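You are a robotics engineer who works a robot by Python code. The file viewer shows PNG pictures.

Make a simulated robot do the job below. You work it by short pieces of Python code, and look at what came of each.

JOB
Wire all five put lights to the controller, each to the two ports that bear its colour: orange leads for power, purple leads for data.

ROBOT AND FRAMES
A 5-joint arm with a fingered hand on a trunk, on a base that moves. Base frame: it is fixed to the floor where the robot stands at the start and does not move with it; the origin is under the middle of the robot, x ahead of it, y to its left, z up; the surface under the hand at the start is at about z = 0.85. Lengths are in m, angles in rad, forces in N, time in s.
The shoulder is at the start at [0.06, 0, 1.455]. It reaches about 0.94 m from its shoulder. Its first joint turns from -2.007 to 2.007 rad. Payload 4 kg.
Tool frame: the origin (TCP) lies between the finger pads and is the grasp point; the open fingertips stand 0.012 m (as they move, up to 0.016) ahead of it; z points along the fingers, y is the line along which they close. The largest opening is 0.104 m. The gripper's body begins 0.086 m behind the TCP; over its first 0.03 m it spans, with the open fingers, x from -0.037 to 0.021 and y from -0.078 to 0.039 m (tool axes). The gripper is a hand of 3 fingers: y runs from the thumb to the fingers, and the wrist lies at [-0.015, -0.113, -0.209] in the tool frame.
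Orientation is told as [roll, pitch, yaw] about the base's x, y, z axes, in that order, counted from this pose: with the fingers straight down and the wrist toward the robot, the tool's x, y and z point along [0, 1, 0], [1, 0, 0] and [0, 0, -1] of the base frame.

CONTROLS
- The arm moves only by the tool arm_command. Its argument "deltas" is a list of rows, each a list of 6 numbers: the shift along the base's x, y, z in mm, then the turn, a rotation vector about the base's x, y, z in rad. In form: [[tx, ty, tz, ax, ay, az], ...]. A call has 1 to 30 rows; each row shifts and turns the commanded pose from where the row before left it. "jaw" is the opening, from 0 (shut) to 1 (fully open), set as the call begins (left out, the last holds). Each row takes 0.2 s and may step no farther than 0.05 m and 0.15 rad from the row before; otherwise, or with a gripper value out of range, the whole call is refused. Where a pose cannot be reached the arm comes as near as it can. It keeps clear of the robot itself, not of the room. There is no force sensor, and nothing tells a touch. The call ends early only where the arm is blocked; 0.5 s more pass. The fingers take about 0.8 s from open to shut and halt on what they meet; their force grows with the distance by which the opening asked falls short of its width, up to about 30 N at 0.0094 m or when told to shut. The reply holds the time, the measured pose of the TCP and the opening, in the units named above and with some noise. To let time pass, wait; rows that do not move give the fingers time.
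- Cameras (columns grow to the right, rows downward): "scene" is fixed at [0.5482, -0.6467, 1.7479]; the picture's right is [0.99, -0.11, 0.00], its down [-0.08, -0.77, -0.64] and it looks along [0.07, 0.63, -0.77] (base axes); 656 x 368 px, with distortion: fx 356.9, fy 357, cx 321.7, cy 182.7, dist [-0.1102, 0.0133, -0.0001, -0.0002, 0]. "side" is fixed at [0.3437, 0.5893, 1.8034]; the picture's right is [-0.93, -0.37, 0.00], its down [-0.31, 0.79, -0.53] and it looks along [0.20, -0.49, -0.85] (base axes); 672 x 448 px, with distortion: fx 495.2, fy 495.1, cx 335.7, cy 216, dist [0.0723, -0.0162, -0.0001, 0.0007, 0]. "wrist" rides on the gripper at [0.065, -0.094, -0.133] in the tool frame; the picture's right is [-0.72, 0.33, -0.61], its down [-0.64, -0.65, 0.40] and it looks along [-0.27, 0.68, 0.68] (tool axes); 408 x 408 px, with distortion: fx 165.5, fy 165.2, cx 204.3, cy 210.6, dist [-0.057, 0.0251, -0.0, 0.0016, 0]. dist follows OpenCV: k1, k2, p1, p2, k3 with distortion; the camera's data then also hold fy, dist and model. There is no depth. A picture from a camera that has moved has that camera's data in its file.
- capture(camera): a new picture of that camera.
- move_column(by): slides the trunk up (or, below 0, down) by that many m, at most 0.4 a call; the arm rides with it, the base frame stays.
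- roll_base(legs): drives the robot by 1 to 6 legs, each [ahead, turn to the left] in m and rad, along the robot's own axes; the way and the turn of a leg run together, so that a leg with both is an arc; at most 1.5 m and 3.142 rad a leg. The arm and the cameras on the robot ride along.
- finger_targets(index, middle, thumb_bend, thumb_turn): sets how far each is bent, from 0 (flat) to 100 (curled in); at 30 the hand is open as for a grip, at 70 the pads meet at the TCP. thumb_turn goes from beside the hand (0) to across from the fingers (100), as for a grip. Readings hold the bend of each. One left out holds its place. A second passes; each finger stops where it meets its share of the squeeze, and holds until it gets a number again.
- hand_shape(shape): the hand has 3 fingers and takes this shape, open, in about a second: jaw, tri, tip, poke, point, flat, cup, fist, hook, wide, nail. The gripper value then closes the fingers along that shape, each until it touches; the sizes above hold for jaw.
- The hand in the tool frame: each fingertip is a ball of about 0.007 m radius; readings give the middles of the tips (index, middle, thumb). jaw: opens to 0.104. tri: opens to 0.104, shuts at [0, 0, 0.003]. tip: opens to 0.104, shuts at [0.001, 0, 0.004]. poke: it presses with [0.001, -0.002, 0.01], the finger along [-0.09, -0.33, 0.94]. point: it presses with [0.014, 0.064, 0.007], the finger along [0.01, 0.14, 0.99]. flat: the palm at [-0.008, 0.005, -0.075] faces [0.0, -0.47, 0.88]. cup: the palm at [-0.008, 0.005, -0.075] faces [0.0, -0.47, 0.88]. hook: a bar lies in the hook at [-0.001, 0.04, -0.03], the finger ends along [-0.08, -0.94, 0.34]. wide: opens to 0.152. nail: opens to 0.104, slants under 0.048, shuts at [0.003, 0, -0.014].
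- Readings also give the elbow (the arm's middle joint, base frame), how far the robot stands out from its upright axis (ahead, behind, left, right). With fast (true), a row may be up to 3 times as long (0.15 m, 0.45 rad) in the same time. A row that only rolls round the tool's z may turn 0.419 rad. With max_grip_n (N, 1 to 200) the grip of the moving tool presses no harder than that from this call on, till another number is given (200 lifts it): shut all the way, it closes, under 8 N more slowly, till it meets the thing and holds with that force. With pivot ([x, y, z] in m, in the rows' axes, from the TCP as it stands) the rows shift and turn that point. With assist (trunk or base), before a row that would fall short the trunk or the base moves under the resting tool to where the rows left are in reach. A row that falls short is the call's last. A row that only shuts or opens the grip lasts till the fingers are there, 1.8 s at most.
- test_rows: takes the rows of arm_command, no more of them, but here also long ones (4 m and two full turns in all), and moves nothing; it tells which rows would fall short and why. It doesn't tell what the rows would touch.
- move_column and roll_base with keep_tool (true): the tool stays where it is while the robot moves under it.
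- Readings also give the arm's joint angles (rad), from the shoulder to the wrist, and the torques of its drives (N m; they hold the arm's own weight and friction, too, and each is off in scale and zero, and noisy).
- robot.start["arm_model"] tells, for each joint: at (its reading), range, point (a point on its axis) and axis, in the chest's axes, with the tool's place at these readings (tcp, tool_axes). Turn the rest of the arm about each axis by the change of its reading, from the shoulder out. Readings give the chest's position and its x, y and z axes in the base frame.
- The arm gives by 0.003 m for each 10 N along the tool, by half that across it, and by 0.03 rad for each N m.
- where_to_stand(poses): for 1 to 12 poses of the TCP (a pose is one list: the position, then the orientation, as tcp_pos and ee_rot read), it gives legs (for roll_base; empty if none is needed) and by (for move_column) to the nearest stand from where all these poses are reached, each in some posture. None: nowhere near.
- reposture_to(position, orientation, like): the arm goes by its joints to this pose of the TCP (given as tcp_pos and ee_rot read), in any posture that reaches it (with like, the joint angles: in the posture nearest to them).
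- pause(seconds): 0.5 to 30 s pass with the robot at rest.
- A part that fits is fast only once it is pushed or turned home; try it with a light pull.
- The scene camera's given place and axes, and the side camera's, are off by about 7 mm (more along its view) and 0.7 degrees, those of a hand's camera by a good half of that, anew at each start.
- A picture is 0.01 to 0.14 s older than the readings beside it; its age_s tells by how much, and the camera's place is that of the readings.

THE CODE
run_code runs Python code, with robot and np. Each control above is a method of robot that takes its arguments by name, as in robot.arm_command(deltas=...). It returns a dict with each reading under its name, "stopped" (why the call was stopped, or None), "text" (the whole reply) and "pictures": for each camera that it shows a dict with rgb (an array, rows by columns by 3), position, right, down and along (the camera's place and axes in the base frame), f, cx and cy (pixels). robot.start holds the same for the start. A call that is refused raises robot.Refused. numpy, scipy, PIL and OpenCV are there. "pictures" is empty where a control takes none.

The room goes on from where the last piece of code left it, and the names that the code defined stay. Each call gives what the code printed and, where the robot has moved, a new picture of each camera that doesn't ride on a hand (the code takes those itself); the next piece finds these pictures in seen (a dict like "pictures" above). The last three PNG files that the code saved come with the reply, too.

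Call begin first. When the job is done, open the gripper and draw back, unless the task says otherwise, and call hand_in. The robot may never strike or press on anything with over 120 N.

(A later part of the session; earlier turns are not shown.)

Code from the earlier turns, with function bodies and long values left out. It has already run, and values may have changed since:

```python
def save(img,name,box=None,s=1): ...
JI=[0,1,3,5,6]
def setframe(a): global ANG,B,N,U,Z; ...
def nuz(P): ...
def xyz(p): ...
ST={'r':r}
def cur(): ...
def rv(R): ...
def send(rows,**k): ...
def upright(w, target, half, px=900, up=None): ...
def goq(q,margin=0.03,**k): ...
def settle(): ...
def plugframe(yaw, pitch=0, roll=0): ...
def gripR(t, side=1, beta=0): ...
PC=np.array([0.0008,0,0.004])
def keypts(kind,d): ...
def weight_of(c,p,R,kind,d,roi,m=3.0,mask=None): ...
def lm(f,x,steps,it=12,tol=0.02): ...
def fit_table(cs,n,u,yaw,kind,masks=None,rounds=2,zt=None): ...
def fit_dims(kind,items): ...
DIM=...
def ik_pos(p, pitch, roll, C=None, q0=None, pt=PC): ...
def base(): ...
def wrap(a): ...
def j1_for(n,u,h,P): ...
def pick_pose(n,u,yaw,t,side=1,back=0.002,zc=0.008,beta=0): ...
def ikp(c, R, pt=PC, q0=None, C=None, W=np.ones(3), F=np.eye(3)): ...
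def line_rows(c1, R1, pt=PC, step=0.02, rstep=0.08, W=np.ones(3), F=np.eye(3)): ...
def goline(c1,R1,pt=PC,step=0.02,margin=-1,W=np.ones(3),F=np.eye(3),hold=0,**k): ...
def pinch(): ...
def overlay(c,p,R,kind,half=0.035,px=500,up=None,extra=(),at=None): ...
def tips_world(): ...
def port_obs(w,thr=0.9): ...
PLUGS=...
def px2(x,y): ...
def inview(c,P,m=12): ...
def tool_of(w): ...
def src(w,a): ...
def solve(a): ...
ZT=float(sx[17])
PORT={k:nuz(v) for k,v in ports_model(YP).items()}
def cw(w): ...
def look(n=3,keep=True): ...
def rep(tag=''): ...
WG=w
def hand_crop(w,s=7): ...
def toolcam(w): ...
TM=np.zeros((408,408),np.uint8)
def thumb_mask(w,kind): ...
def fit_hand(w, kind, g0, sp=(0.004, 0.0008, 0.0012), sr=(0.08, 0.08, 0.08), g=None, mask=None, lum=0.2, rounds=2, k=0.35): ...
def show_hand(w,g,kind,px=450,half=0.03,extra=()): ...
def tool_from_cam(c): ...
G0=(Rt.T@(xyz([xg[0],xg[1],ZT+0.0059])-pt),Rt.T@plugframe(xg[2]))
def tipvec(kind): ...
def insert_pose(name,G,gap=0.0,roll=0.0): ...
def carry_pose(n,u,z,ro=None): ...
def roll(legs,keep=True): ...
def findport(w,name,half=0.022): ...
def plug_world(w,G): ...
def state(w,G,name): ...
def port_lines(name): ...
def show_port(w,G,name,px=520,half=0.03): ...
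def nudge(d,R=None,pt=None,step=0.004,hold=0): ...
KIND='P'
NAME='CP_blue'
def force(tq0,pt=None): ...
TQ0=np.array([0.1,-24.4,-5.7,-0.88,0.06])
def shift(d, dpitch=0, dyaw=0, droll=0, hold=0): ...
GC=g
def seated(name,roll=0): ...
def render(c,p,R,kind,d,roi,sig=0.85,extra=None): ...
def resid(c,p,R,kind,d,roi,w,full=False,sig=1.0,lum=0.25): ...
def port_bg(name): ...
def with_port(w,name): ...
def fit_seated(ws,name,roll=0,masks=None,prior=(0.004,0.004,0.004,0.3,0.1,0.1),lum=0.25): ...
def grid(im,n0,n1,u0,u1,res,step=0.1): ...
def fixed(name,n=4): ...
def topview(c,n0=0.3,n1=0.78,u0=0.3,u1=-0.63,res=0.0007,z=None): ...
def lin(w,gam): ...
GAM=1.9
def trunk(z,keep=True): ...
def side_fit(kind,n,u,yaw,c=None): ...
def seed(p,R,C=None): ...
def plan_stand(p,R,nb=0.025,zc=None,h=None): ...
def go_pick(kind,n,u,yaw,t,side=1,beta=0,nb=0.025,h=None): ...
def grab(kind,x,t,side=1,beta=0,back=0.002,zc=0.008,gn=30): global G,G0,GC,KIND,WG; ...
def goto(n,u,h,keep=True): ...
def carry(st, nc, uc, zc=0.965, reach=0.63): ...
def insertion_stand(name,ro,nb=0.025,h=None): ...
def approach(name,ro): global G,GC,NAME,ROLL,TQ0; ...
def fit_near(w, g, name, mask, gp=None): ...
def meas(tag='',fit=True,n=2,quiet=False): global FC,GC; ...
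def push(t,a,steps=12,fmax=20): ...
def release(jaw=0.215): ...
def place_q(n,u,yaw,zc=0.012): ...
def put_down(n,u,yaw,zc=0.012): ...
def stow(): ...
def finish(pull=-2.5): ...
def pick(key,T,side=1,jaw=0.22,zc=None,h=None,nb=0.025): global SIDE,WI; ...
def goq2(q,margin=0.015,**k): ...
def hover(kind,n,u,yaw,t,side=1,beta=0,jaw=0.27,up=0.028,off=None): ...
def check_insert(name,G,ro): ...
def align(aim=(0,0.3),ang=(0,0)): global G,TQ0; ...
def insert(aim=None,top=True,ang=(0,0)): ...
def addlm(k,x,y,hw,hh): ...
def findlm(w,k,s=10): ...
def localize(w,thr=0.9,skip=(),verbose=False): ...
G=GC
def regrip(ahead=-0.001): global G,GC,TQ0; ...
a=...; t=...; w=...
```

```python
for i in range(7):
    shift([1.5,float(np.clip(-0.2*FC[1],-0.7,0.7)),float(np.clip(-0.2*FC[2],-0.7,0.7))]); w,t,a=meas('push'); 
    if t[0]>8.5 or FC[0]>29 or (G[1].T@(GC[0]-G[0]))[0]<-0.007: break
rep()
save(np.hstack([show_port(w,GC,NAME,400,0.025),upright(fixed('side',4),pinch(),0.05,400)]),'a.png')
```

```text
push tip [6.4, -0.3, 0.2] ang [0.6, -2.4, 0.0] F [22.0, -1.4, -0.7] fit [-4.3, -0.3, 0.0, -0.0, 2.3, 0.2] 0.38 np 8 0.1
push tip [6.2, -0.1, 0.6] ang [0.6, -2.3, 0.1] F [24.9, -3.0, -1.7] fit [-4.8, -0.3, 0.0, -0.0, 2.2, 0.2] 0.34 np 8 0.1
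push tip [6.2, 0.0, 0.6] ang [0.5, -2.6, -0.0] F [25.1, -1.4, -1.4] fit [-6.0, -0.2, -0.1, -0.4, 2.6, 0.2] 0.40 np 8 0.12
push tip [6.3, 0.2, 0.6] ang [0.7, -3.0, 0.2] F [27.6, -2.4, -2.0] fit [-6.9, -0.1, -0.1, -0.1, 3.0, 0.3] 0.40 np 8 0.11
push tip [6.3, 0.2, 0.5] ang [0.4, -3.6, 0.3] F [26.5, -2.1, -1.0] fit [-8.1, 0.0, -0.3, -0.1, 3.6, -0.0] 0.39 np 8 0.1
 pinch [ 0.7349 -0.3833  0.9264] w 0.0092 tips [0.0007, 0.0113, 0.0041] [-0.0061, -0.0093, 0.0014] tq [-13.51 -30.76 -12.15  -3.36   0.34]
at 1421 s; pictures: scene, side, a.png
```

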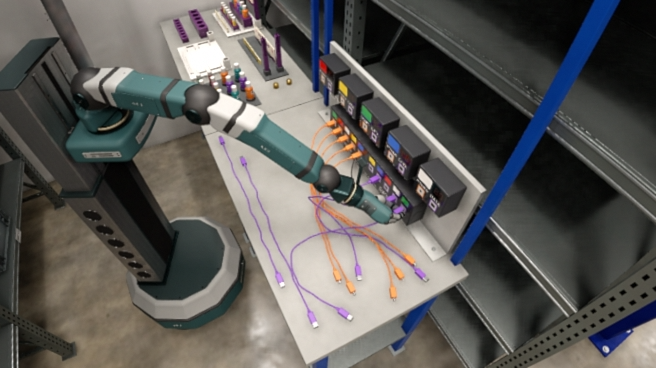

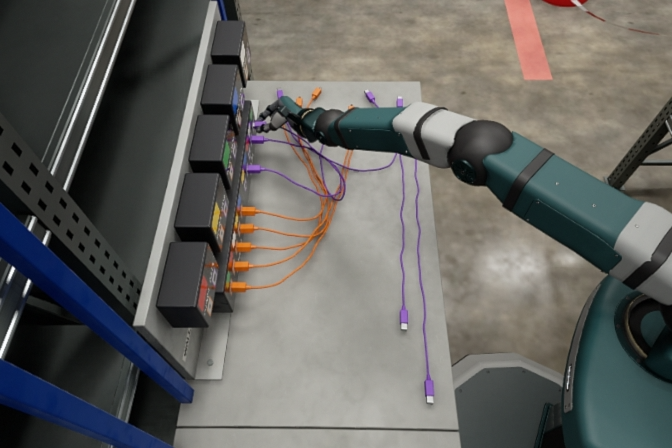

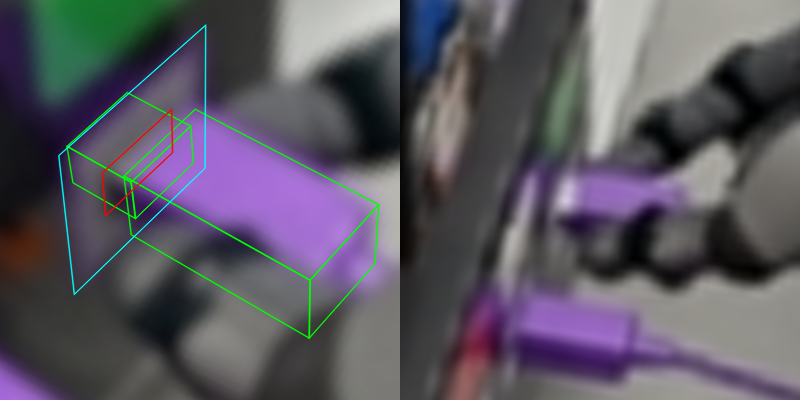

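```python
for i in range(8):
    shift([-3,0,0]); w,t,a=meas('unload',quiet=True)
    if FC[0]<3: break
print(t,a,FC); w,t,a=regrip(ahead=-0.002)
for i in range(12):
    shift([-2,0,0]); w,t,a=meas('out')
    if t[0]<-2 or FC[0]<-20: break
```

```text
[6.5616 0.2045 0.7943] [-0.1259 -2.209   0.2168] [-0.3458  0.2788 -3.512 ]
regrip shift [-5.  -2.3 -1.6]
left [-0.2  0.8 -0.7]
regripped tip [7.5, -0.9, -0.8] ang [-0.6, -2.0, 0.1] F [-1.4, 0.4, -0.1] fit [1.0, -0.3, 0.2, 0.2, 2.1, -0.6] 0.43 np 8 0.12
out tip [7.5, -0.9, -0.9] ang [-0.5, -2.2, 0.0] F [-2.7, -2.6, -2.0] fit [1.3, -0.4, 0.3, 0.1, 2.2, -0.5] 0.45 np 8 0.12
out tip [7.4, -0.8, -0.7] ang [-1.0, -1.9, -0.0] F [-6.7, -1.7, -1.2] fit [1.7, -0.4, 0.3, 0.1, 1.9, -0.9] 0.46 np 8 0.11
out tip [6.5, -0.7, -0.5] ang [-1.4, -1.8, 1.1] F [-6.5, -3.3, -2.9] fit [2.2, -0.6, 0.4, 1.2, 1.8, -1.3] 0.49 np 8 0.11
out tip [-0.3, -0.6, -0.6] ang [-1.9, -1.5, 0.0] F [-1.6, 2.9, 1.8] fit [1.0, -0.5, 0.3, 0.2, 1.5, -1.6] 0.56 np 8 0.11
out tip [-2.0, -0.2, -0.3] ang [-1.6, -1.0, -0.2] F [1.0, -1.7, -1.2] fit [1.1, -0.5, 0.3, 0.1, 0.9, -1.3] 0.58 np 8 0.11
at 1438 s; pictures: scene, side
```

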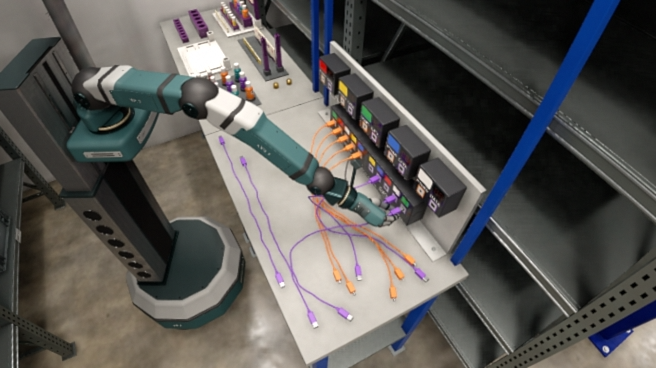

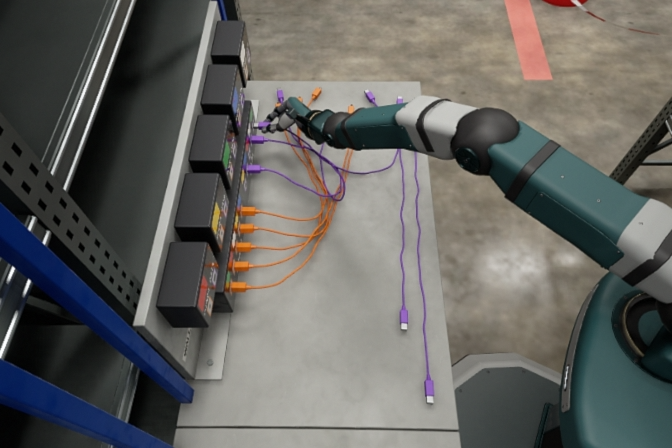

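```python
G=GC
shift([-35,0,0]); w=localize(look(8,False))[0]
ims=[upright(w,xyz(PORT['CD_green']),0.022,400),upright(w,xyz(PORT['CD_red']),0.022,400)]
shift([-25,-25,-25]); w2=localize(look(8,False))[0]
ims+=[upright(w2,xyz(PORT['CD_green']),0.022,400),upright(w2,xyz(PORT['CD_red']),0.022,400)]
pw,Rw=plug_world(w2,GC)
ims2=[upright(w2,pw+Rw[:,0]*0.012,0.022,400),upright(fixed('side',8),pw,0.035,400),upright(w2,xyz(PORT['LD_blue']),0.022,400),upright(w2,xyz(PORT['LD_white']),0.022,400)]
save(np.vstack([255*(np.hstack(ims)/255)**0.6,np.hstack(ims2)]),'a.png')
```

```text
at 1444 s; pictures: scene, side, a.png
```

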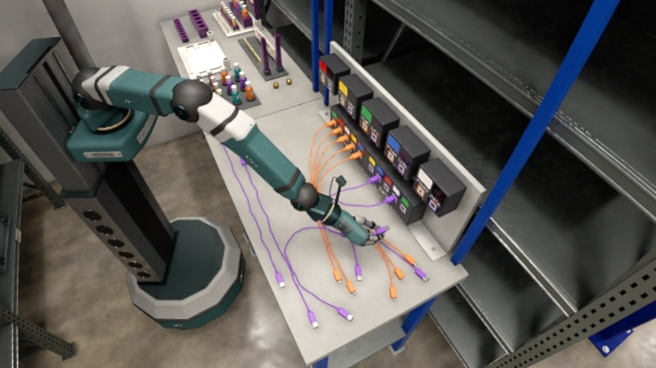

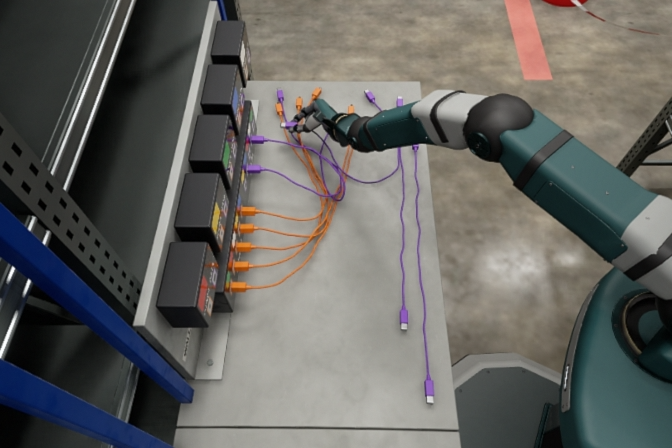

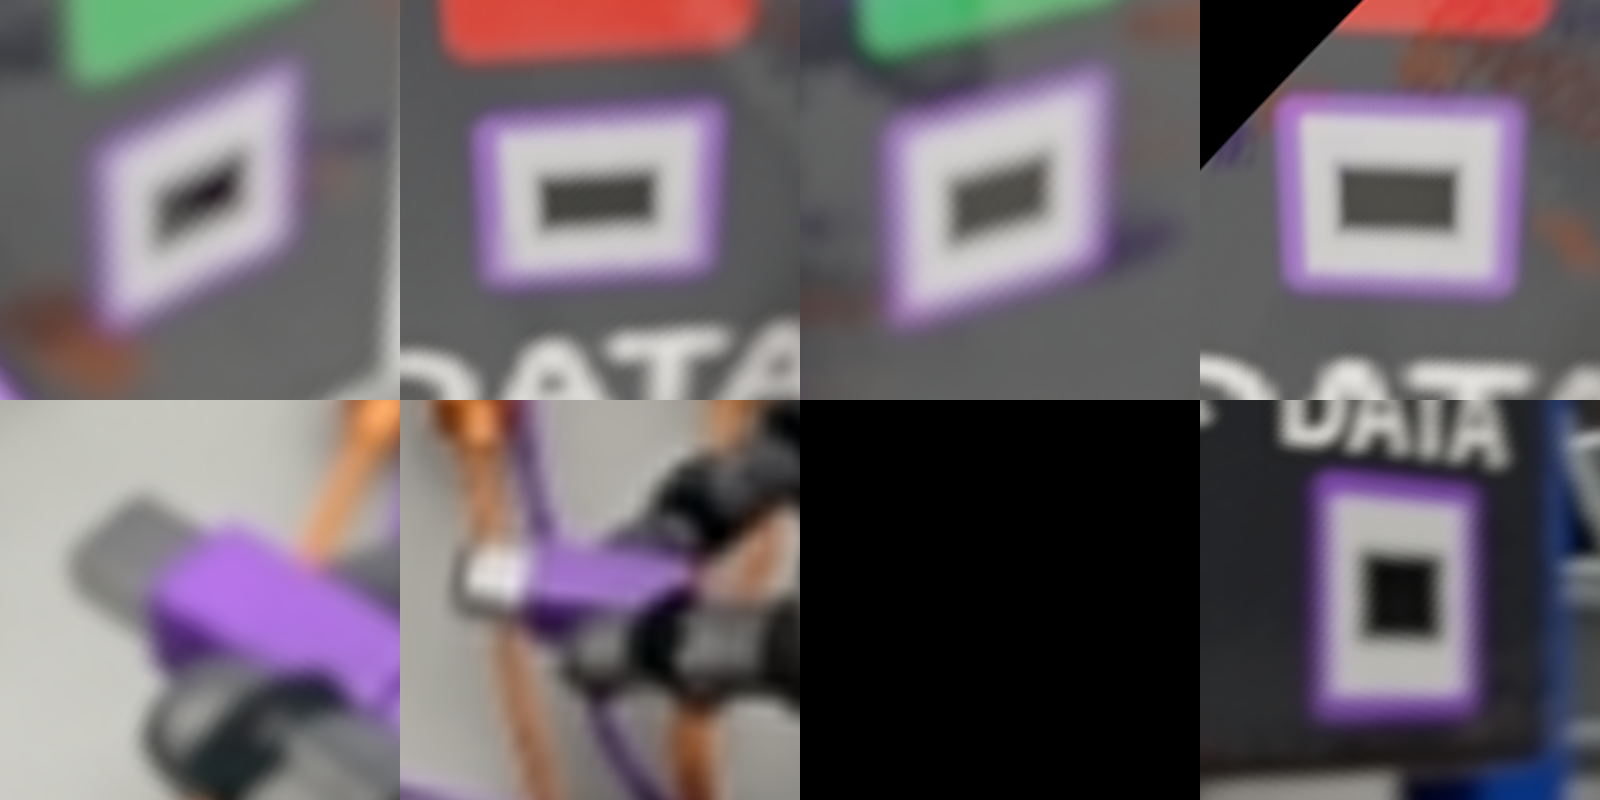

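```python
def depth(t): return t[0]+(0.45*(t[2]+1.0)+0.45*(t[1]+1.4) if KIND=='D' else 0)
def push(t,a,steps=14,fmax=21):
    full=DIM[KIND]['tl']*1000; a0=(-0.7,-1.9) if KIND=='D' else (0,0)
    for i in range(steps):
        inside=t[0]>0.6
        if KIND=='D' and t[0]>3.5: d=[2.0,float(np.clip(-0.1*FC[1],-0.5,0.5)),float(np.clip(-0.1*FC[2],-0.5,0.5))]
        else: d=[2.0,np.clip(0.25*(a[0]-a0[0]),-1,1) if inside else 0.25*(KIND=='D'),np.clip(0.25*(a[1]-a0[1]),-1,1) if inside else 0]
        shift(d); w,t,a=meas('push')
        if depth(t)>full-(1.5 if KIND=='D' else 2.0): return 'in',w,t,a
        if t[0]<0.3 and FC[0]>8.5: return 'face',w,t,a
        if FC[0]>fmax or max(abs(a[0]),abs(a[1]))>9: return 'stuck',w,t,a
    return 'steps',w,t,a
shift([30,25,25]); settle(); TQ0=np.array(ST['r']['joint torques'])[JI]
print(insert(aim=(-0.6,-0.5),ang=(-0.9,-1.7)))
```

```text
8mm tip [-7.7, -2.1, -0.0] ang [-1.6, -2.4, -0.4] F [-1.9, 0.3, 1.2] fit [-0.1, -0.1, 0.0, -0.3, 0.9, -1.0] 0.66 np 8 0.11
4mm tip [-4.1, -0.9, -0.4] ang [-1.4, -2.4, -0.3] F [-0.2, -0.7, 0.4] fit [-0.1, -0.1, -0.0, -0.2, 0.9, -0.9] 0.65 np 8 0.11
clear (np.float64(0.0685), 'ctrl', 7)
push tip [-2.8, -0.7, -0.9] ang [-1.7, -3.0, -0.2] F [-2.3, 2.7, 1.5] fit [-0.0, -0.0, -0.0, 0.1, 0.6, -0.3] 0.61 np 8 0.1
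push tip [-1.2, -0.8, -1.1] ang [-1.5, -3.1, -0.0] F [2.7, -1.5, -1.2] fit [-0.1, -0.1, -0.0, 0.1, 0.7, -0.2] 0.61 np 8 0.11
push tip [-0.4, -0.9, -0.7] ang [-1.3, -3.2, 0.2] F [0.2, 3.9, 2.2] fit [-0.3, -0.1, -0.0, 0.3, 0.9, -0.1] 0.62 np 8 0.12
push tip [0.7, -0.9, -0.9] ang [-1.5, -3.5, 0.2] F [3.1, 2.8, 1.0] fit [-0.5, -0.1, -0.0, 0.2, 1.2, -0.3] 0.58 np 8 0.11
push tip [3.3, -1.1, -1.1] ang [-1.6, -2.9, 0.1] F [0.1, 4.3, 2.0] fit [-0.5, -0.2, 0.0, 0.2, 0.5, -0.5] 0.50 np 8 0.09
push tip [3.7, -1.1, -0.9] ang [-1.3, -2.8, 0.2] F [4.5, 3.4, 1.3] fit [-0.8, -0.1, -0.0, 0.2, 0.5, -0.3] 0.45 np 8 0.1
push tip [4.9, -1.3, -1.0] ang [-0.9, -3.4, 0.0] F [7.3, 3.1, 1.6] fit [-1.3, 0.0, -0.1, -0.0, 1.1, 0.1] 0.50 np 8 0.1
push tip [5.3, -1.4, -1.2] ang [-0.9, -2.9, -0.0] F [10.3, 3.5, -0.0] fit [-1.8, -0.0, -0.1, -0.2, 0.7, 0.1] 0.42 np 8 0.11
push tip [5.6, -1.6, -1.2] ang [-0.4, -3.2, -0.1] F [13.6, 2.6, -0.4] fit [-2.2, 0.0, -0.1, -0.4, 0.9, 0.6] 0.41 np 8 0.11
push tip [5.9, -1.5, -1.2] ang [0.1, -3.2, -0.5] F [15.4, 3.3, 0.6] fit [-2.3, 0.1, -0.1, -0.9, 0.8, 1.0] 0.47 np 8 0.13
push tip [9.3, -1.4, -1.1] ang [-0.2, -3.9, -0.1] F [16.5, -1.5, -1.4] fit [-2.5, 0.2, -0.3, -0.4, 1.5, 0.6] 0.44 np 8 0.12
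in (np.float64(0.0518), 'ctrl', 7)
press tip [9.3, -1.5, -1.0] ang [-0.2, -4.1, -0.2] F [16.5, 0.8, 0.4] fit [-2.8, 0.4, -0.4, -0.7, 1.6, 0.5] 0.43 np 8 0.1
press tip [9.3, -1.3, -0.9] ang [0.0, -3.8, -0.1] F [13.1, 3.6, 2.2] fit [-2.9, 0.4, -0.4, -0.6, 1.3, 0.8] 0.41 np 8 0.1
pulled [-3.7 -2.7 -1.9] tip [ 9.6 -1.7 -1.6] held
seated CD_green [-1.5 -0.2 -0.  -0.9  0.6  2.9] 0.55
True
at 1477 s; pictures: scene, side, a.png, b.png
```

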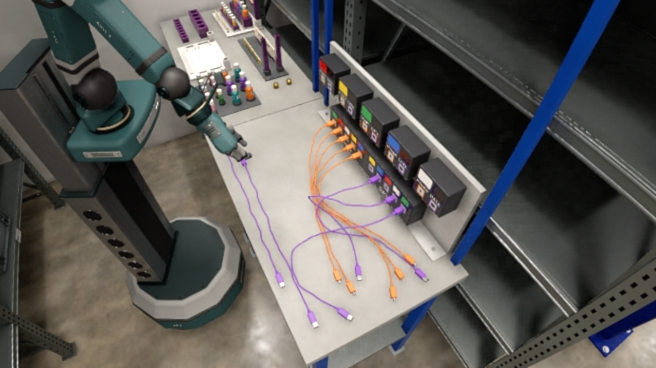

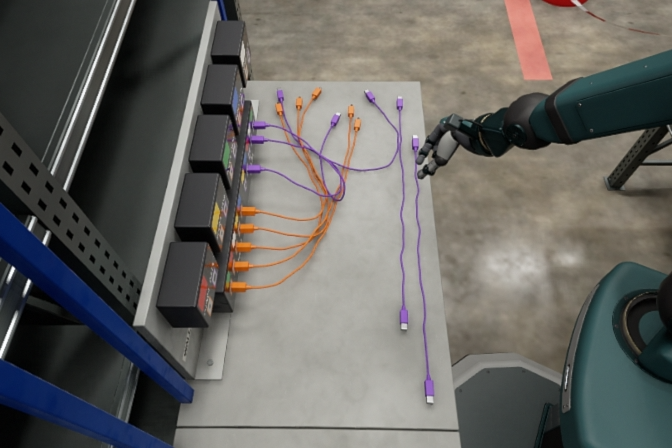

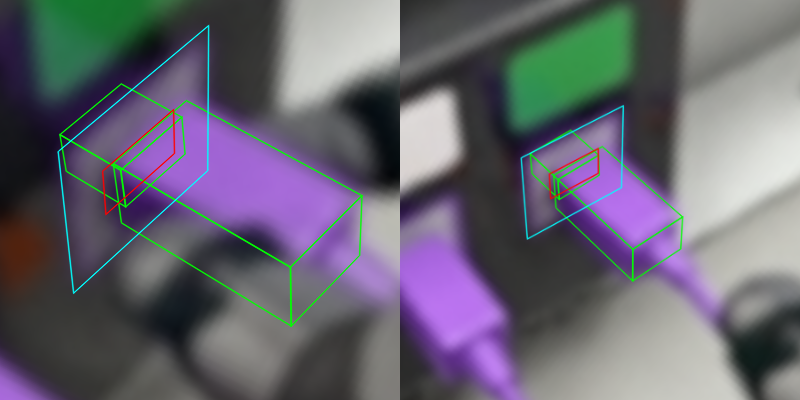

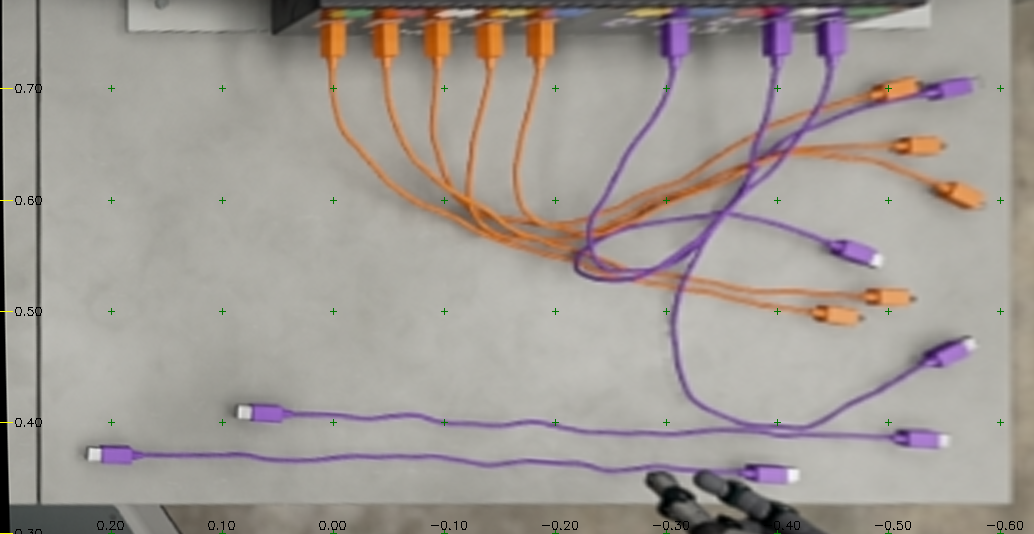

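```python
x,e=side_fit('D',0.409,0.064,np.radians(88)); print(x,e); PLUGS['p9L']=('D',x[0],x[1],np.degrees(x[2]))
def grab(kind,x,t,side=1,beta=0,back=0.001,zc=0.008,gn=30,lift=3):
    global G0,G,GC,KIND,WG
    KIND=kind; p,R=pick_pose(*x,t,side,back=back,zc=zc,beta=beta); c=p+R@PC
    goline(c+[0,0,0.018],R); r=goline(c+[0,0,0.005],R,step=0.007); settle(); tq=np.array(ST['r']['joint torques'])[JI]
    goline(c,R,step=0.003); settle(); print('down',(nuz(pinch()-c)*1000).round(1),'dtq',(np.array(ST['r']['joint torques'])[JI]-tq).round(1),'rot err',np.degrees(nuz(rv(cur()[1]@R.T))).round(1))
    send([[0]*6]*3,jaw=0.0,max_grip_n=gn); WG=look(keep=False); rep('closed')
    xg,e=fit_table([lin(WG,GAM)],*x,kind,masks=[TM.astype(np.float32)]); print('closed fit',((xg[:2]-x[:2])*1000).round(1),np.degrees(xg[2]-x[2]).round(1),round(e,2))
    pt,Rt=tool_from_cam(WG); G0=(Rt.T@(xyz([xg[0],xg[1],ZT+DIM[kind]['H']/2])-pt),Rt.T@plugframe(xg[2]))
    print('G0 vs pinch',(G0[1].T@(G0[0]-PC)*1000).round(1))
    send([[0,0,3,0,0,0]]*2+[[0,0,8,0,0,0]]*lift); w=look(keep=False); rep('lifted')
    G,dx,e,sd=fit_hand(lin(w,GAM),kind,G0,mask=TM.astype(np.float32)); GC=G; print('lift fit',dx.round(1),round(e,2))
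    return [show_hand(WG,G0,kind,400),show_hand(w,G,kind,400)]
pick('p9L',np.radians(57),jaw=0.22,zc=0.007,nb=0.0)
st,info=insertion_stand('CD_red',0); assert info['reach']<0.682
goline(xyz([0.42,0.08,0.92]),cur()[1]); goline(xyz([0.47,0.02,0.985]),cur()[1])
carry(st,0.50,-0.04,zc=0.985)
approach('CD_red',0); w,t,a=meas(); check_insert(NAME,GC,0)
save(show_port(w,GC,NAME,400,0.04),'b.png')
```

```text
[0.409  0.063  1.5189] 0.34301646512641126
stand [ 0.    -0.379  0.45 ] {'psi': np.float64(45.1), 'd': np.float64(0.328), 'reach': np.float64(0.411)}
base [ 0.001 -0.375  0.452]
hover fit [0.4097 0.0608] 88.0 0.29
down [ 0.9 -1.3  0.9] dtq [-0.8  2.7  0.8  0.9 -0.2] rot err [ 0.  -0.6 -1.2]
closed pinch [0.4094 0.0586 0.8582] w 0.0071 tips [0.0013, 0.0101, 0.0039] [0.0015, -0.0133, 0.0023] tq [  0.51 -16.52  -0.6   -0.47  -0.06]
closed fit [-0.2  0.2] 0.6 0.41
G0 vs pinch [ 1.6 -0.  -1.5]
lifted pinch [0.4099 0.0616 0.8855] w 0.0091 tips [0.001, 0.0116, 0.0037] [0.0012, -0.0125, 0.0032] tq [ -0.06 -17.45  -1.73  -1.15   0.1 ]
lift fit [-0.4  0.1 -0.5  0.2  0.1 -0. ] 0.45
insert stand [ 0.025  0.29  -0.45 ] {'psi': np.float64(-43.9), 'd': np.float64(0.636), 'reach': np.float64(0.661)} (np.float64(0.0175), 'ctrl', 10)
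carry -0.04 -0.04 -0.04
base [ 0.024  0.294 -0.463] t 1574.7
 tip [-23.9, -0.3, 0.1] ang [-2.2, 1.9, -0.9] F [2.7, -1.9, -1.2] fit [0.4, 0.1, -0.2, -0.5, -2.3, -1.3] 0.48 np 14 0.13
final q [ 0.2929  1.464   0.7167 -0.1356  1.163 ] err 0.0 [-0.   0.  -0.1] clear (np.float64(0.0481), 'ctrl', 5) cam n [ 0.6625 -0.1964  1.0612]
at 1581 s; pictures: scene, side, a.png, b.png
```

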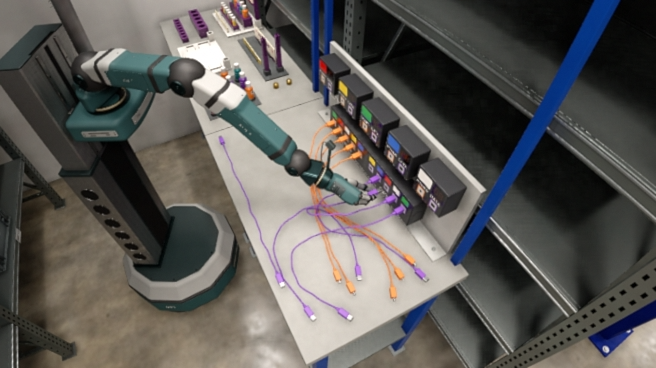

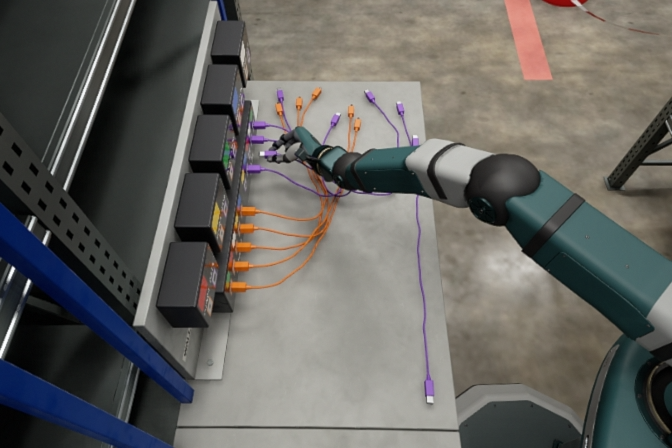

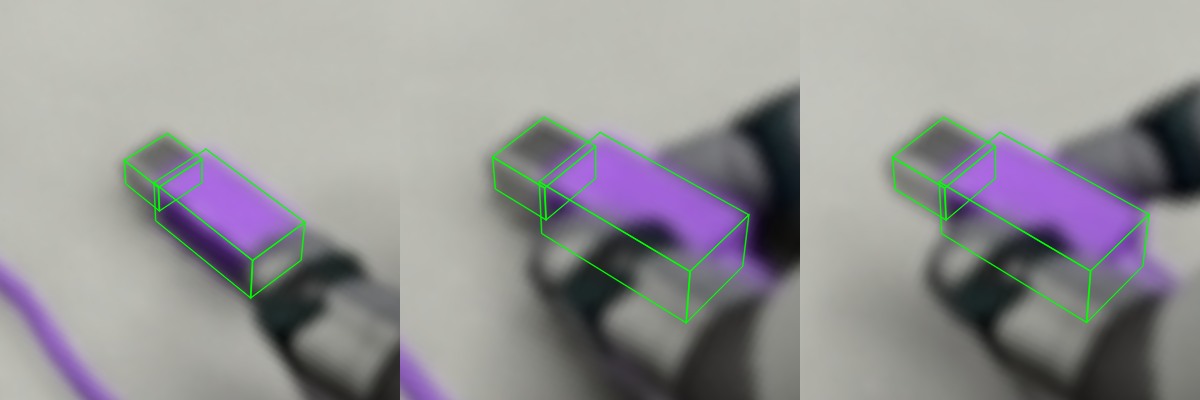

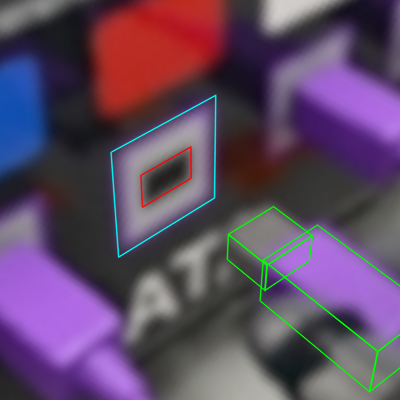

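```python
print(insert(aim=(-0.6,-0.4),ang=(-0.9,-1.2)))
```

```text
8mm tip [-9.9, -0.4, -1.5] ang [-2.9, -2.4, -1.0] F [2.8, -1.9, -1.6] fit [0.0, -0.0, -0.0, -0.5, 1.1, -1.6] 0.41 np 14 0.14
4mm tip [-4.5, -2.0, -0.2] ang [-2.6, -2.6, -0.8] F [-1.4, 1.9, 1.5] fit [-0.1, -0.0, -0.0, -0.4, 1.4, -1.4] 0.41 np 13 0.16
adj tip [-3.6, 0.0, -0.1] ang [-2.0, -2.1, -0.5] F [1.9, -1.4, -1.0] fit [-0.1, -0.0, 0.0, -0.2, 0.9, -1.0] 0.36 np 14 0.15
adj tip [-3.0, -0.9, 0.5] ang [-3.4, -1.0, 0.2] F [-0.8, 1.1, 1.1] fit [0.5, -0.3, 0.1, 0.5, -0.3, -2.4] 0.38 np 14 0.15
adj tip [-2.9, 0.6, -0.9] ang [-2.4, -1.3, -0.2] F [1.9, -1.2, -0.6] fit [0.1, -0.1, 0.0, 0.1, 0.1, -1.4] 0.34 np 14 0.16
clear (np.float64(0.066), 'ctrl', 7)
push tip [-1.0, -0.6, -0.3] ang [-4.0, -0.1, -0.0] F [2.8, -1.3, -1.9] fit [0.1, -0.1, 0.1, 0.1, -1.2, -1.6] 0.36 np 14 0.15
push tip [-0.4, -1.0, -0.3] ang [-3.7, -1.2, 0.5] F [2.1, 0.7, -0.3] fit [-0.3, -0.6, 0.4, 0.7, -0.0, -1.4] 0.39 np 14 0.16
push tip [0.4, -1.1, -0.1] ang [-4.0, -1.9, 0.4] F [2.9, 3.0, 1.1] fit [-0.4, -0.6, 0.4, 0.6, 0.7, -1.7] 0.40 np 13 0.14
push tip [2.4, -1.1, -0.2] ang [-3.7, -1.9, 0.8] F [6.6, 1.3, -1.0] fit [-0.5, -0.7, 0.4, 0.7, 0.3, -1.5] 0.41 np 13 0.16
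push tip [4.0, -1.1, -0.1] ang [-3.0, -1.6, 0.9] F [6.3, 1.4, -0.6] fit [-0.6, -0.5, 0.4, 0.7, 0.1, -0.9] 0.38 np 13 0.16
push tip [5.0, -1.1, -0.1] ang [-2.6, -2.6, 0.5] F [6.7, 2.3, 1.0] fit [-1.0, -0.4, 0.2, 0.3, 1.1, -0.6] 0.37 np 13 0.16
push tip [5.6, -1.0, 0.1] ang [-2.5, -2.2, 0.7] F [8.6, 3.7, 1.1] fit [-1.3, -0.4, 0.3, 0.4, 0.7, -0.5] 0.32 np 13 0.15
push tip [8.0, -1.0, -0.1] ang [-2.1, -1.8, 0.6] F [9.0, 1.6, -1.1] fit [-1.3, -0.5, 0.3, 0.3, 0.4, -0.1] 0.36 np 13 0.16
push tip [9.7, -1.4, -0.5] ang [-2.4, -3.0, 0.8] F [12.2, 0.2, -1.2] fit [-1.7, -0.3, 0.1, 0.5, 1.5, -0.5] 0.46 np 13 0.18
in (np.float64(0.0501), 'ctrl', 5)
press tip [9.7, -1.4, -0.5] ang [-2.5, -3.0, 0.9] F [11.2, 2.3, 1.1] fit [-2.1, -0.2, -0.0, 0.5, 1.5, -0.6] 0.53 np 13 0.18
press tip [9.9, -1.4, -0.6] ang [-2.4, -3.1, 0.7] F [17.3, -1.9, -1.2] fit [-2.4, -0.1, -0.1, 0.2, 1.7, -0.6] 0.41 np 13 0.19
pulled [-6.6 -0.5 -0.4] tip [ 9.9 -1.5 -0.9] held
seated CD_red [-1.4 -0.2 -0.   0.   0.7  0.7] 0.41
True
at 1614 s; pictures: scene, side, a.png, b.png
```

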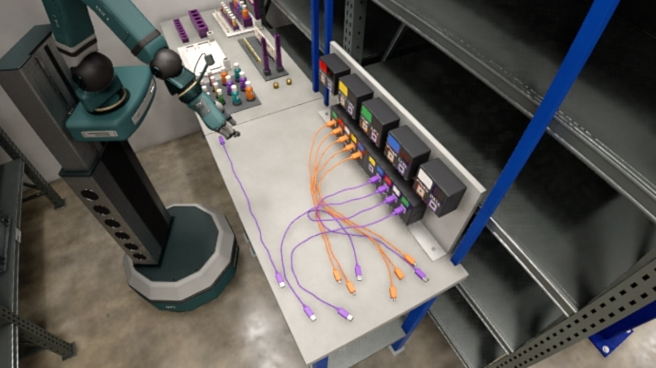

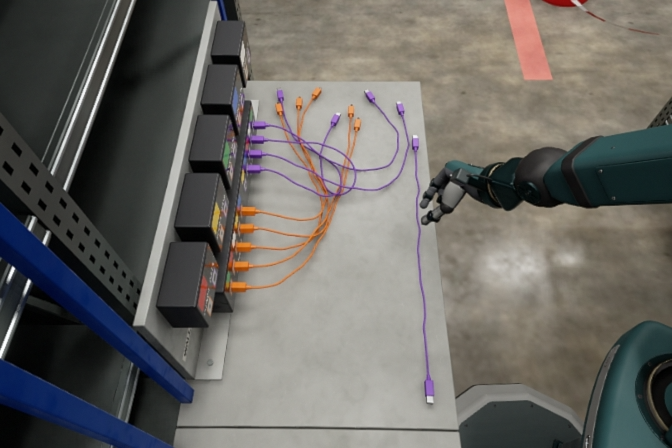

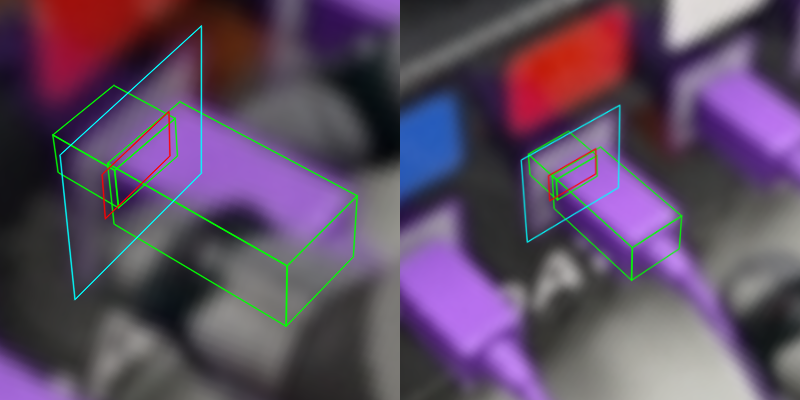

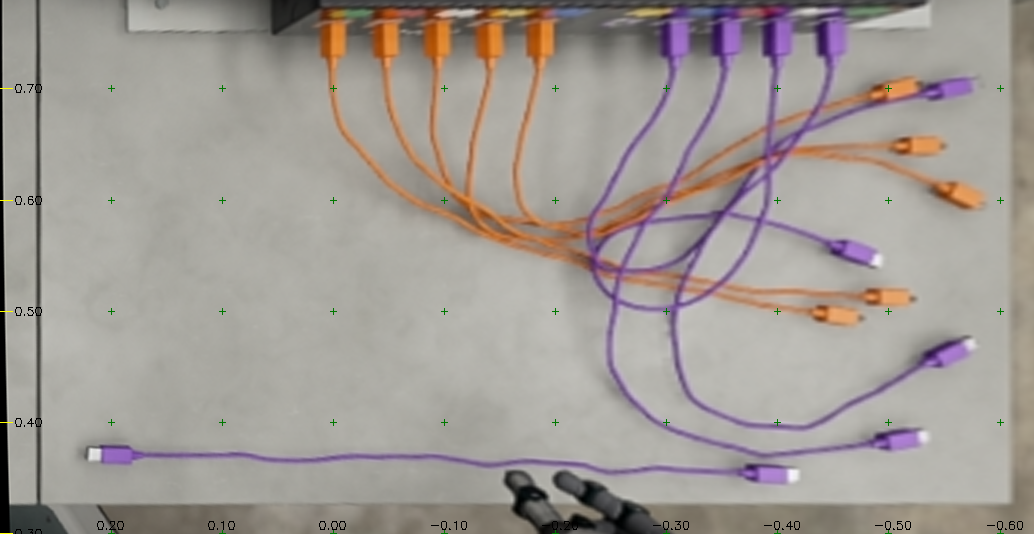

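```python
x,e=side_fit('D',0.372,0.195,np.radians(89)); print(x,e); PLUGS['p10L']=('D',x[0],x[1],np.degrees(x[2]))
pick('p10L',np.radians(57),jaw=0.22,zc=0.0072,nb=-0.04)
st,info=insertion_stand('CD_yellow',0); assert info['reach']<0.682
goline(xyz([0.42,0.21,0.89]),cur()[1]); goline(xyz([0.50,0.20,0.90]),cur()[1]); goline(xyz([0.50,0.12,0.985]),cur()[1])
carry(st,0.50,0.08,zc=0.985)
approach('CD_yellow',0); w,t,a=meas(); check_insert(NAME,GC,0)
save(show_port(w,GC,NAME,400,0.04),'b.png')
```

```text
[0.3716 0.1971 1.5328] 0.35066214880556257
stand [-0.04  -0.259  0.45 ] {'psi': np.float64(45.9), 'd': np.float64(0.341), 'reach': np.float64(0.42)}
base [-0.039 -0.258  0.464]
hover fit [0.3729 0.1965] 89.3 0.32
down [-1.6 -0.2 -0.2] dtq [-0.3  1.2  0.8  0.7 -0.1] rot err [-0.2 -0.3 -1.3]
closed pinch [0.3713 0.1963 0.8581] w 0.0079 tips [0.0045, 0.0116, 0.0054] [0.0009, -0.0136, 0.0036] tq [ -0.03 -17.27  -0.62  -0.63  -0.08]
closed fit [0.9 2. ] 9.5 0.46
G0 vs pinch [ 2.1 -1.6 -1.9]
lifted pinch [0.3711 0.1949 0.8866] w 0.0077 tips [0.0015, 0.0112, 0.0041] [0.0009, -0.0136, 0.0036] tq [  0.05 -17.43  -1.8   -1.08   0.16]
lift fit [-1.   0.4 -1.1  0.9 -1.2 -6.5] 0.51
insert stand [ 0.025  0.446 -0.45 ] {'psi': np.float64(-47.0), 'd': np.float64(0.683), 'reach': np.float64(0.706)} (np.float64(0.0168), 'ctrl', 10)
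Traceback (most recent call last):
  File "code85", line 4, in <module>
    st,info=insertion_stand('CD_yellow',0); assert info['reach']<0.682
                                                   ^^^^^^^^^^^^^^^^^^^
AssertionError
at 1639 s; pictures: scene, side, a.png
```

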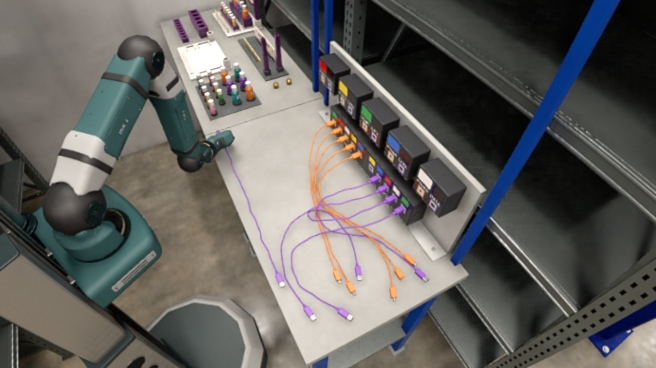

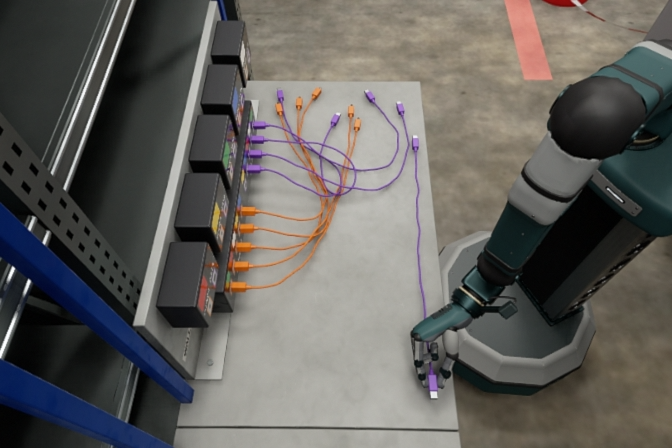

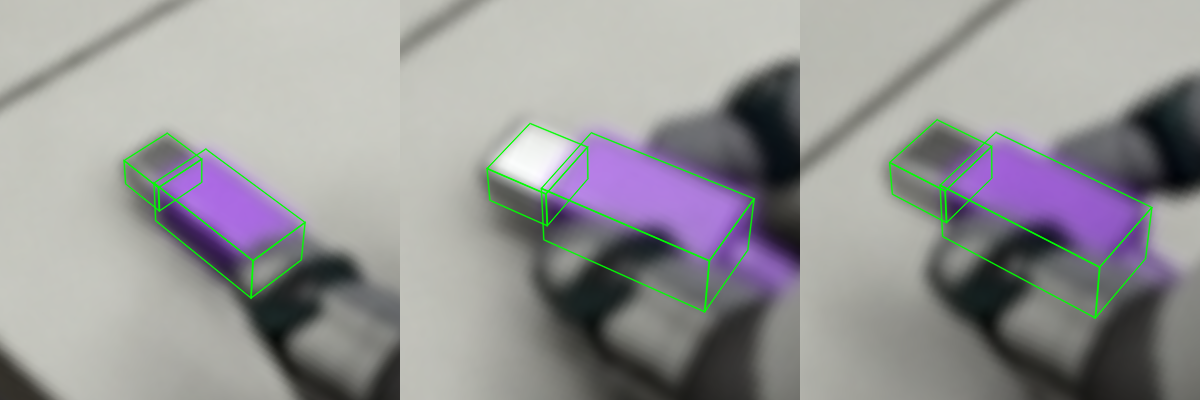

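```python
Rg=gripR(np.radians(57),1).T; Gn=(PC+Rg@np.array([0.002,0,-0.002]),Rg)
w=look(keep=False); G,dx,e,sd=fit_hand(lin(w,GAM),'D',Gn,mask=TM.astype(np.float32)); print(dx,e)
put_down(0.45,0.21,np.radians(82),zc=0.0075)
x,e,w=hover('D',0.45,0.21,np.radians(82),np.radians(57),jaw=0.22)
PLUGS['p10L']=('D',x[0],x[1],np.degrees(x[2]))
pick('p10L',np.radians(57),jaw=0.22,zc=0.0076,nb=-0.04)
st,info=insertion_stand('CD_yellow',0)
```

```text
[-1.213  -0.0406 -0.0084  0.3455  1.2343  0.9899] 0.49683196902564225
place: yaw 82 pitch 2 roll 3 2.5716347667262603e-05 (np.float64(0.0014), 'table', 8)
hover fit [0.4502 0.2096] 83.5 0.27
stand [-0.04 -0.26  0.45] {'psi': np.float64(41.6), 'd': np.float64(0.404), 'reach': np.float64(0.473)}
base [-0.039 -0.257  0.464]
hover fit [0.4485 0.2089] 83.1 0.27
down [-1.   1.4  0.8] dtq [-0.5  0.5  0.3  0.1  0. ] rot err [-0.   0.2  0.5]
closed pinch [0.4468 0.2094 0.8592] w 0.0104 tips [0.002, 0.0114, 0.0037] [0.0009, -0.0146, 0.003] tq [ -0.11 -19.29  -2.38  -1.09   0.02]
closed fit [-0.   1.2] 3.1 0.38
G0 vs pinch [ 1.5 -0.4 -3. ]
lifted pinch [0.4477 0.208  0.8899] w 0.0105 tips [0.002, 0.0114, 0.0037] [0.0009, -0.0146, 0.003] tq [ -0.14 -19.27  -2.64  -1.16   0.09]
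lift fit [ 0.2 -0.1  0.1 -0.2 -0.4 -1. ] 0.52
insert stand [ 0.025  0.37  -0.45 ] {'psi': np.float64(-43.6), 'd': np.float64(0.632), 'reach': np.float64(0.656)} (np.float64(0.0179), 'ctrl', 8)
at 1657 s; pictures: scene, side, a.png
```

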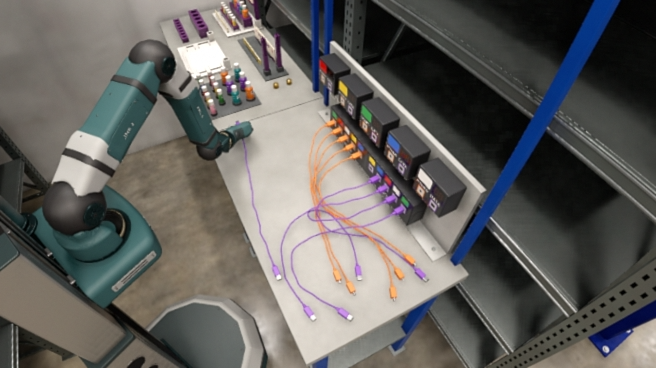

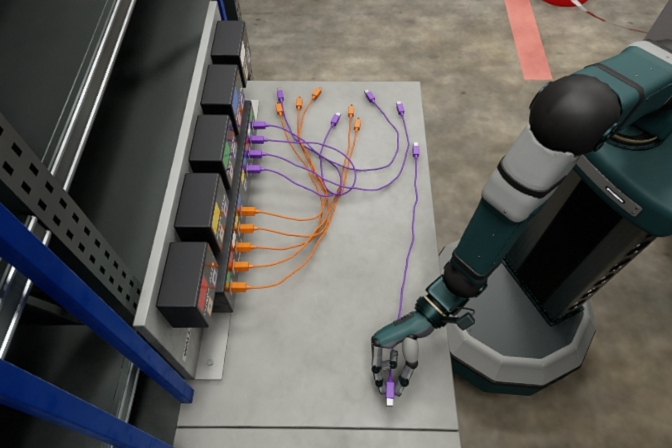

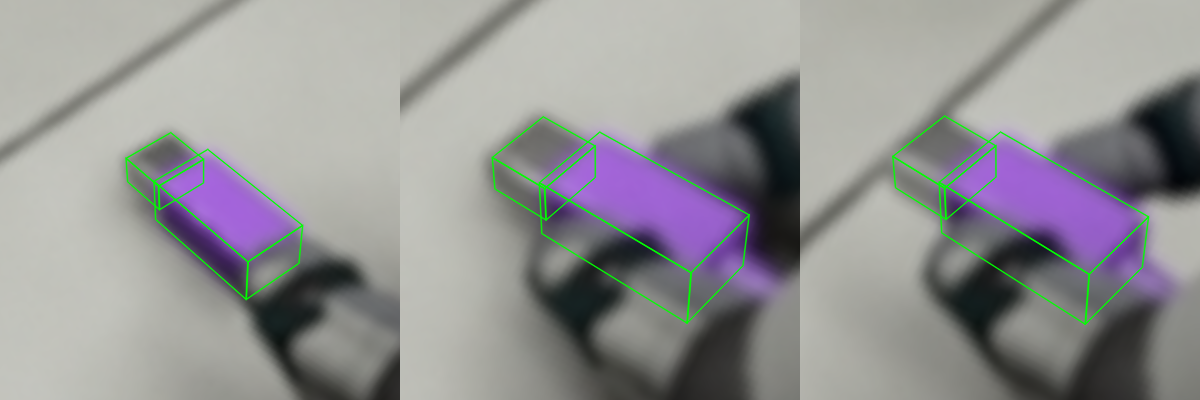

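```python
goline(xyz([0.50,0.24,0.92]),cur()[1]); goline(xyz([0.50,0.19,1.03]),cur()[1])
carry(st,0.50,0.10,zc=1.04)
print(side_fit('D',0.362,-0.31,np.radians(-100)))
save(topview(fixed('side'),res=0.0009),'b.png')
```

```text
carry 0.1 0.1 0.1
base [ 0.027  0.368 -0.419] t 1727.6
(array([ 0.3599, -0.3174, -1.7674]), np.float64(0.47301393427901495))
at 1728 s; pictures: scene, side, b.png
```

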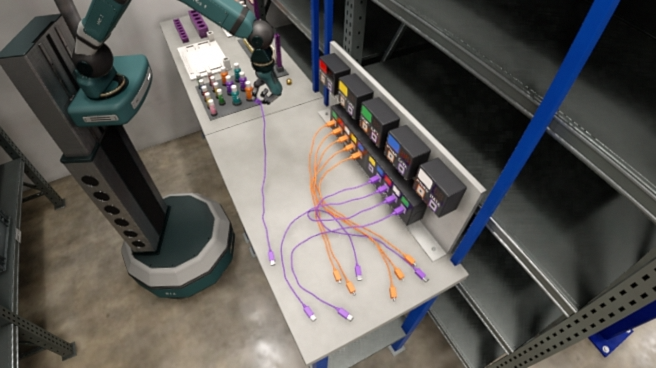

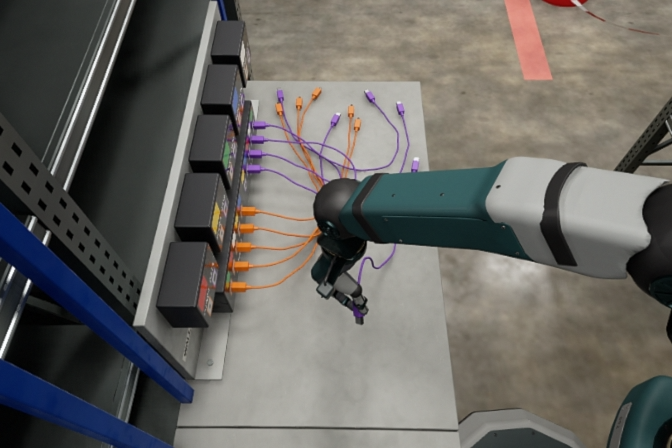

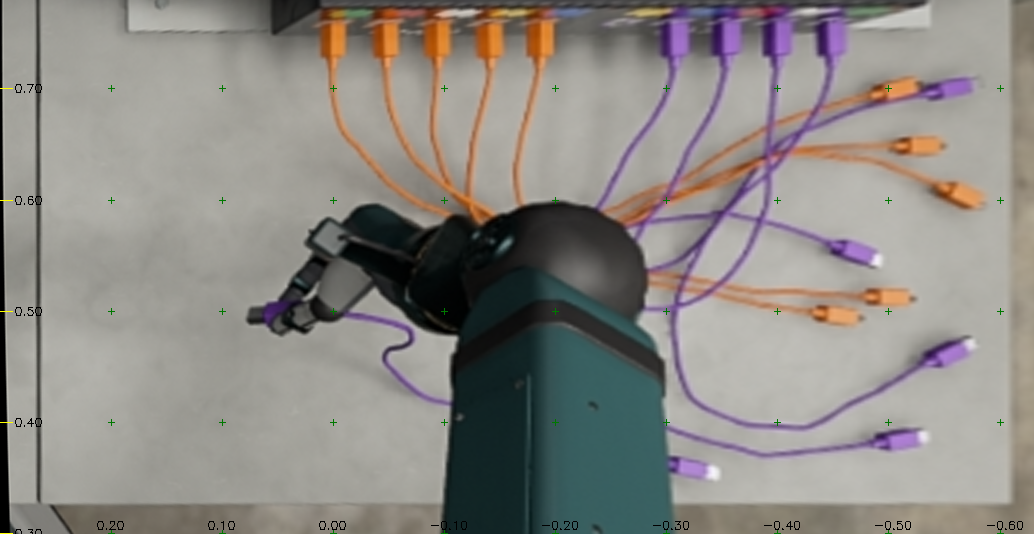

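```python
p,R,pt=insert_pose('CD_yellow',G,0.085,0)
q,e,er=ikp(xyz([0.63,-0.04,1.02]),R,q0=np.array([0.1,1.0,1.3,-0.2,1.1])); print(e,er); assert goq(q,margin=0.02) is not None
xs,e=side_fit('D',0.36,-0.317,-1.77); print(xs,e)
goline(xyz([0.655,-0.14,0.99]),R,margin=0.02); settle()
save(topview(fixed('scene'),0.25,0.6,0.1,-0.6,res=0.001),'a.png')
```

```text
1.0693366733857645e-05 [ 0.0337 -0.0105  0.0715]
[ 0.3591 -0.3183 -1.7162] 0.321661104039238
at 1735 s; pictures: scene, side, a.png
```

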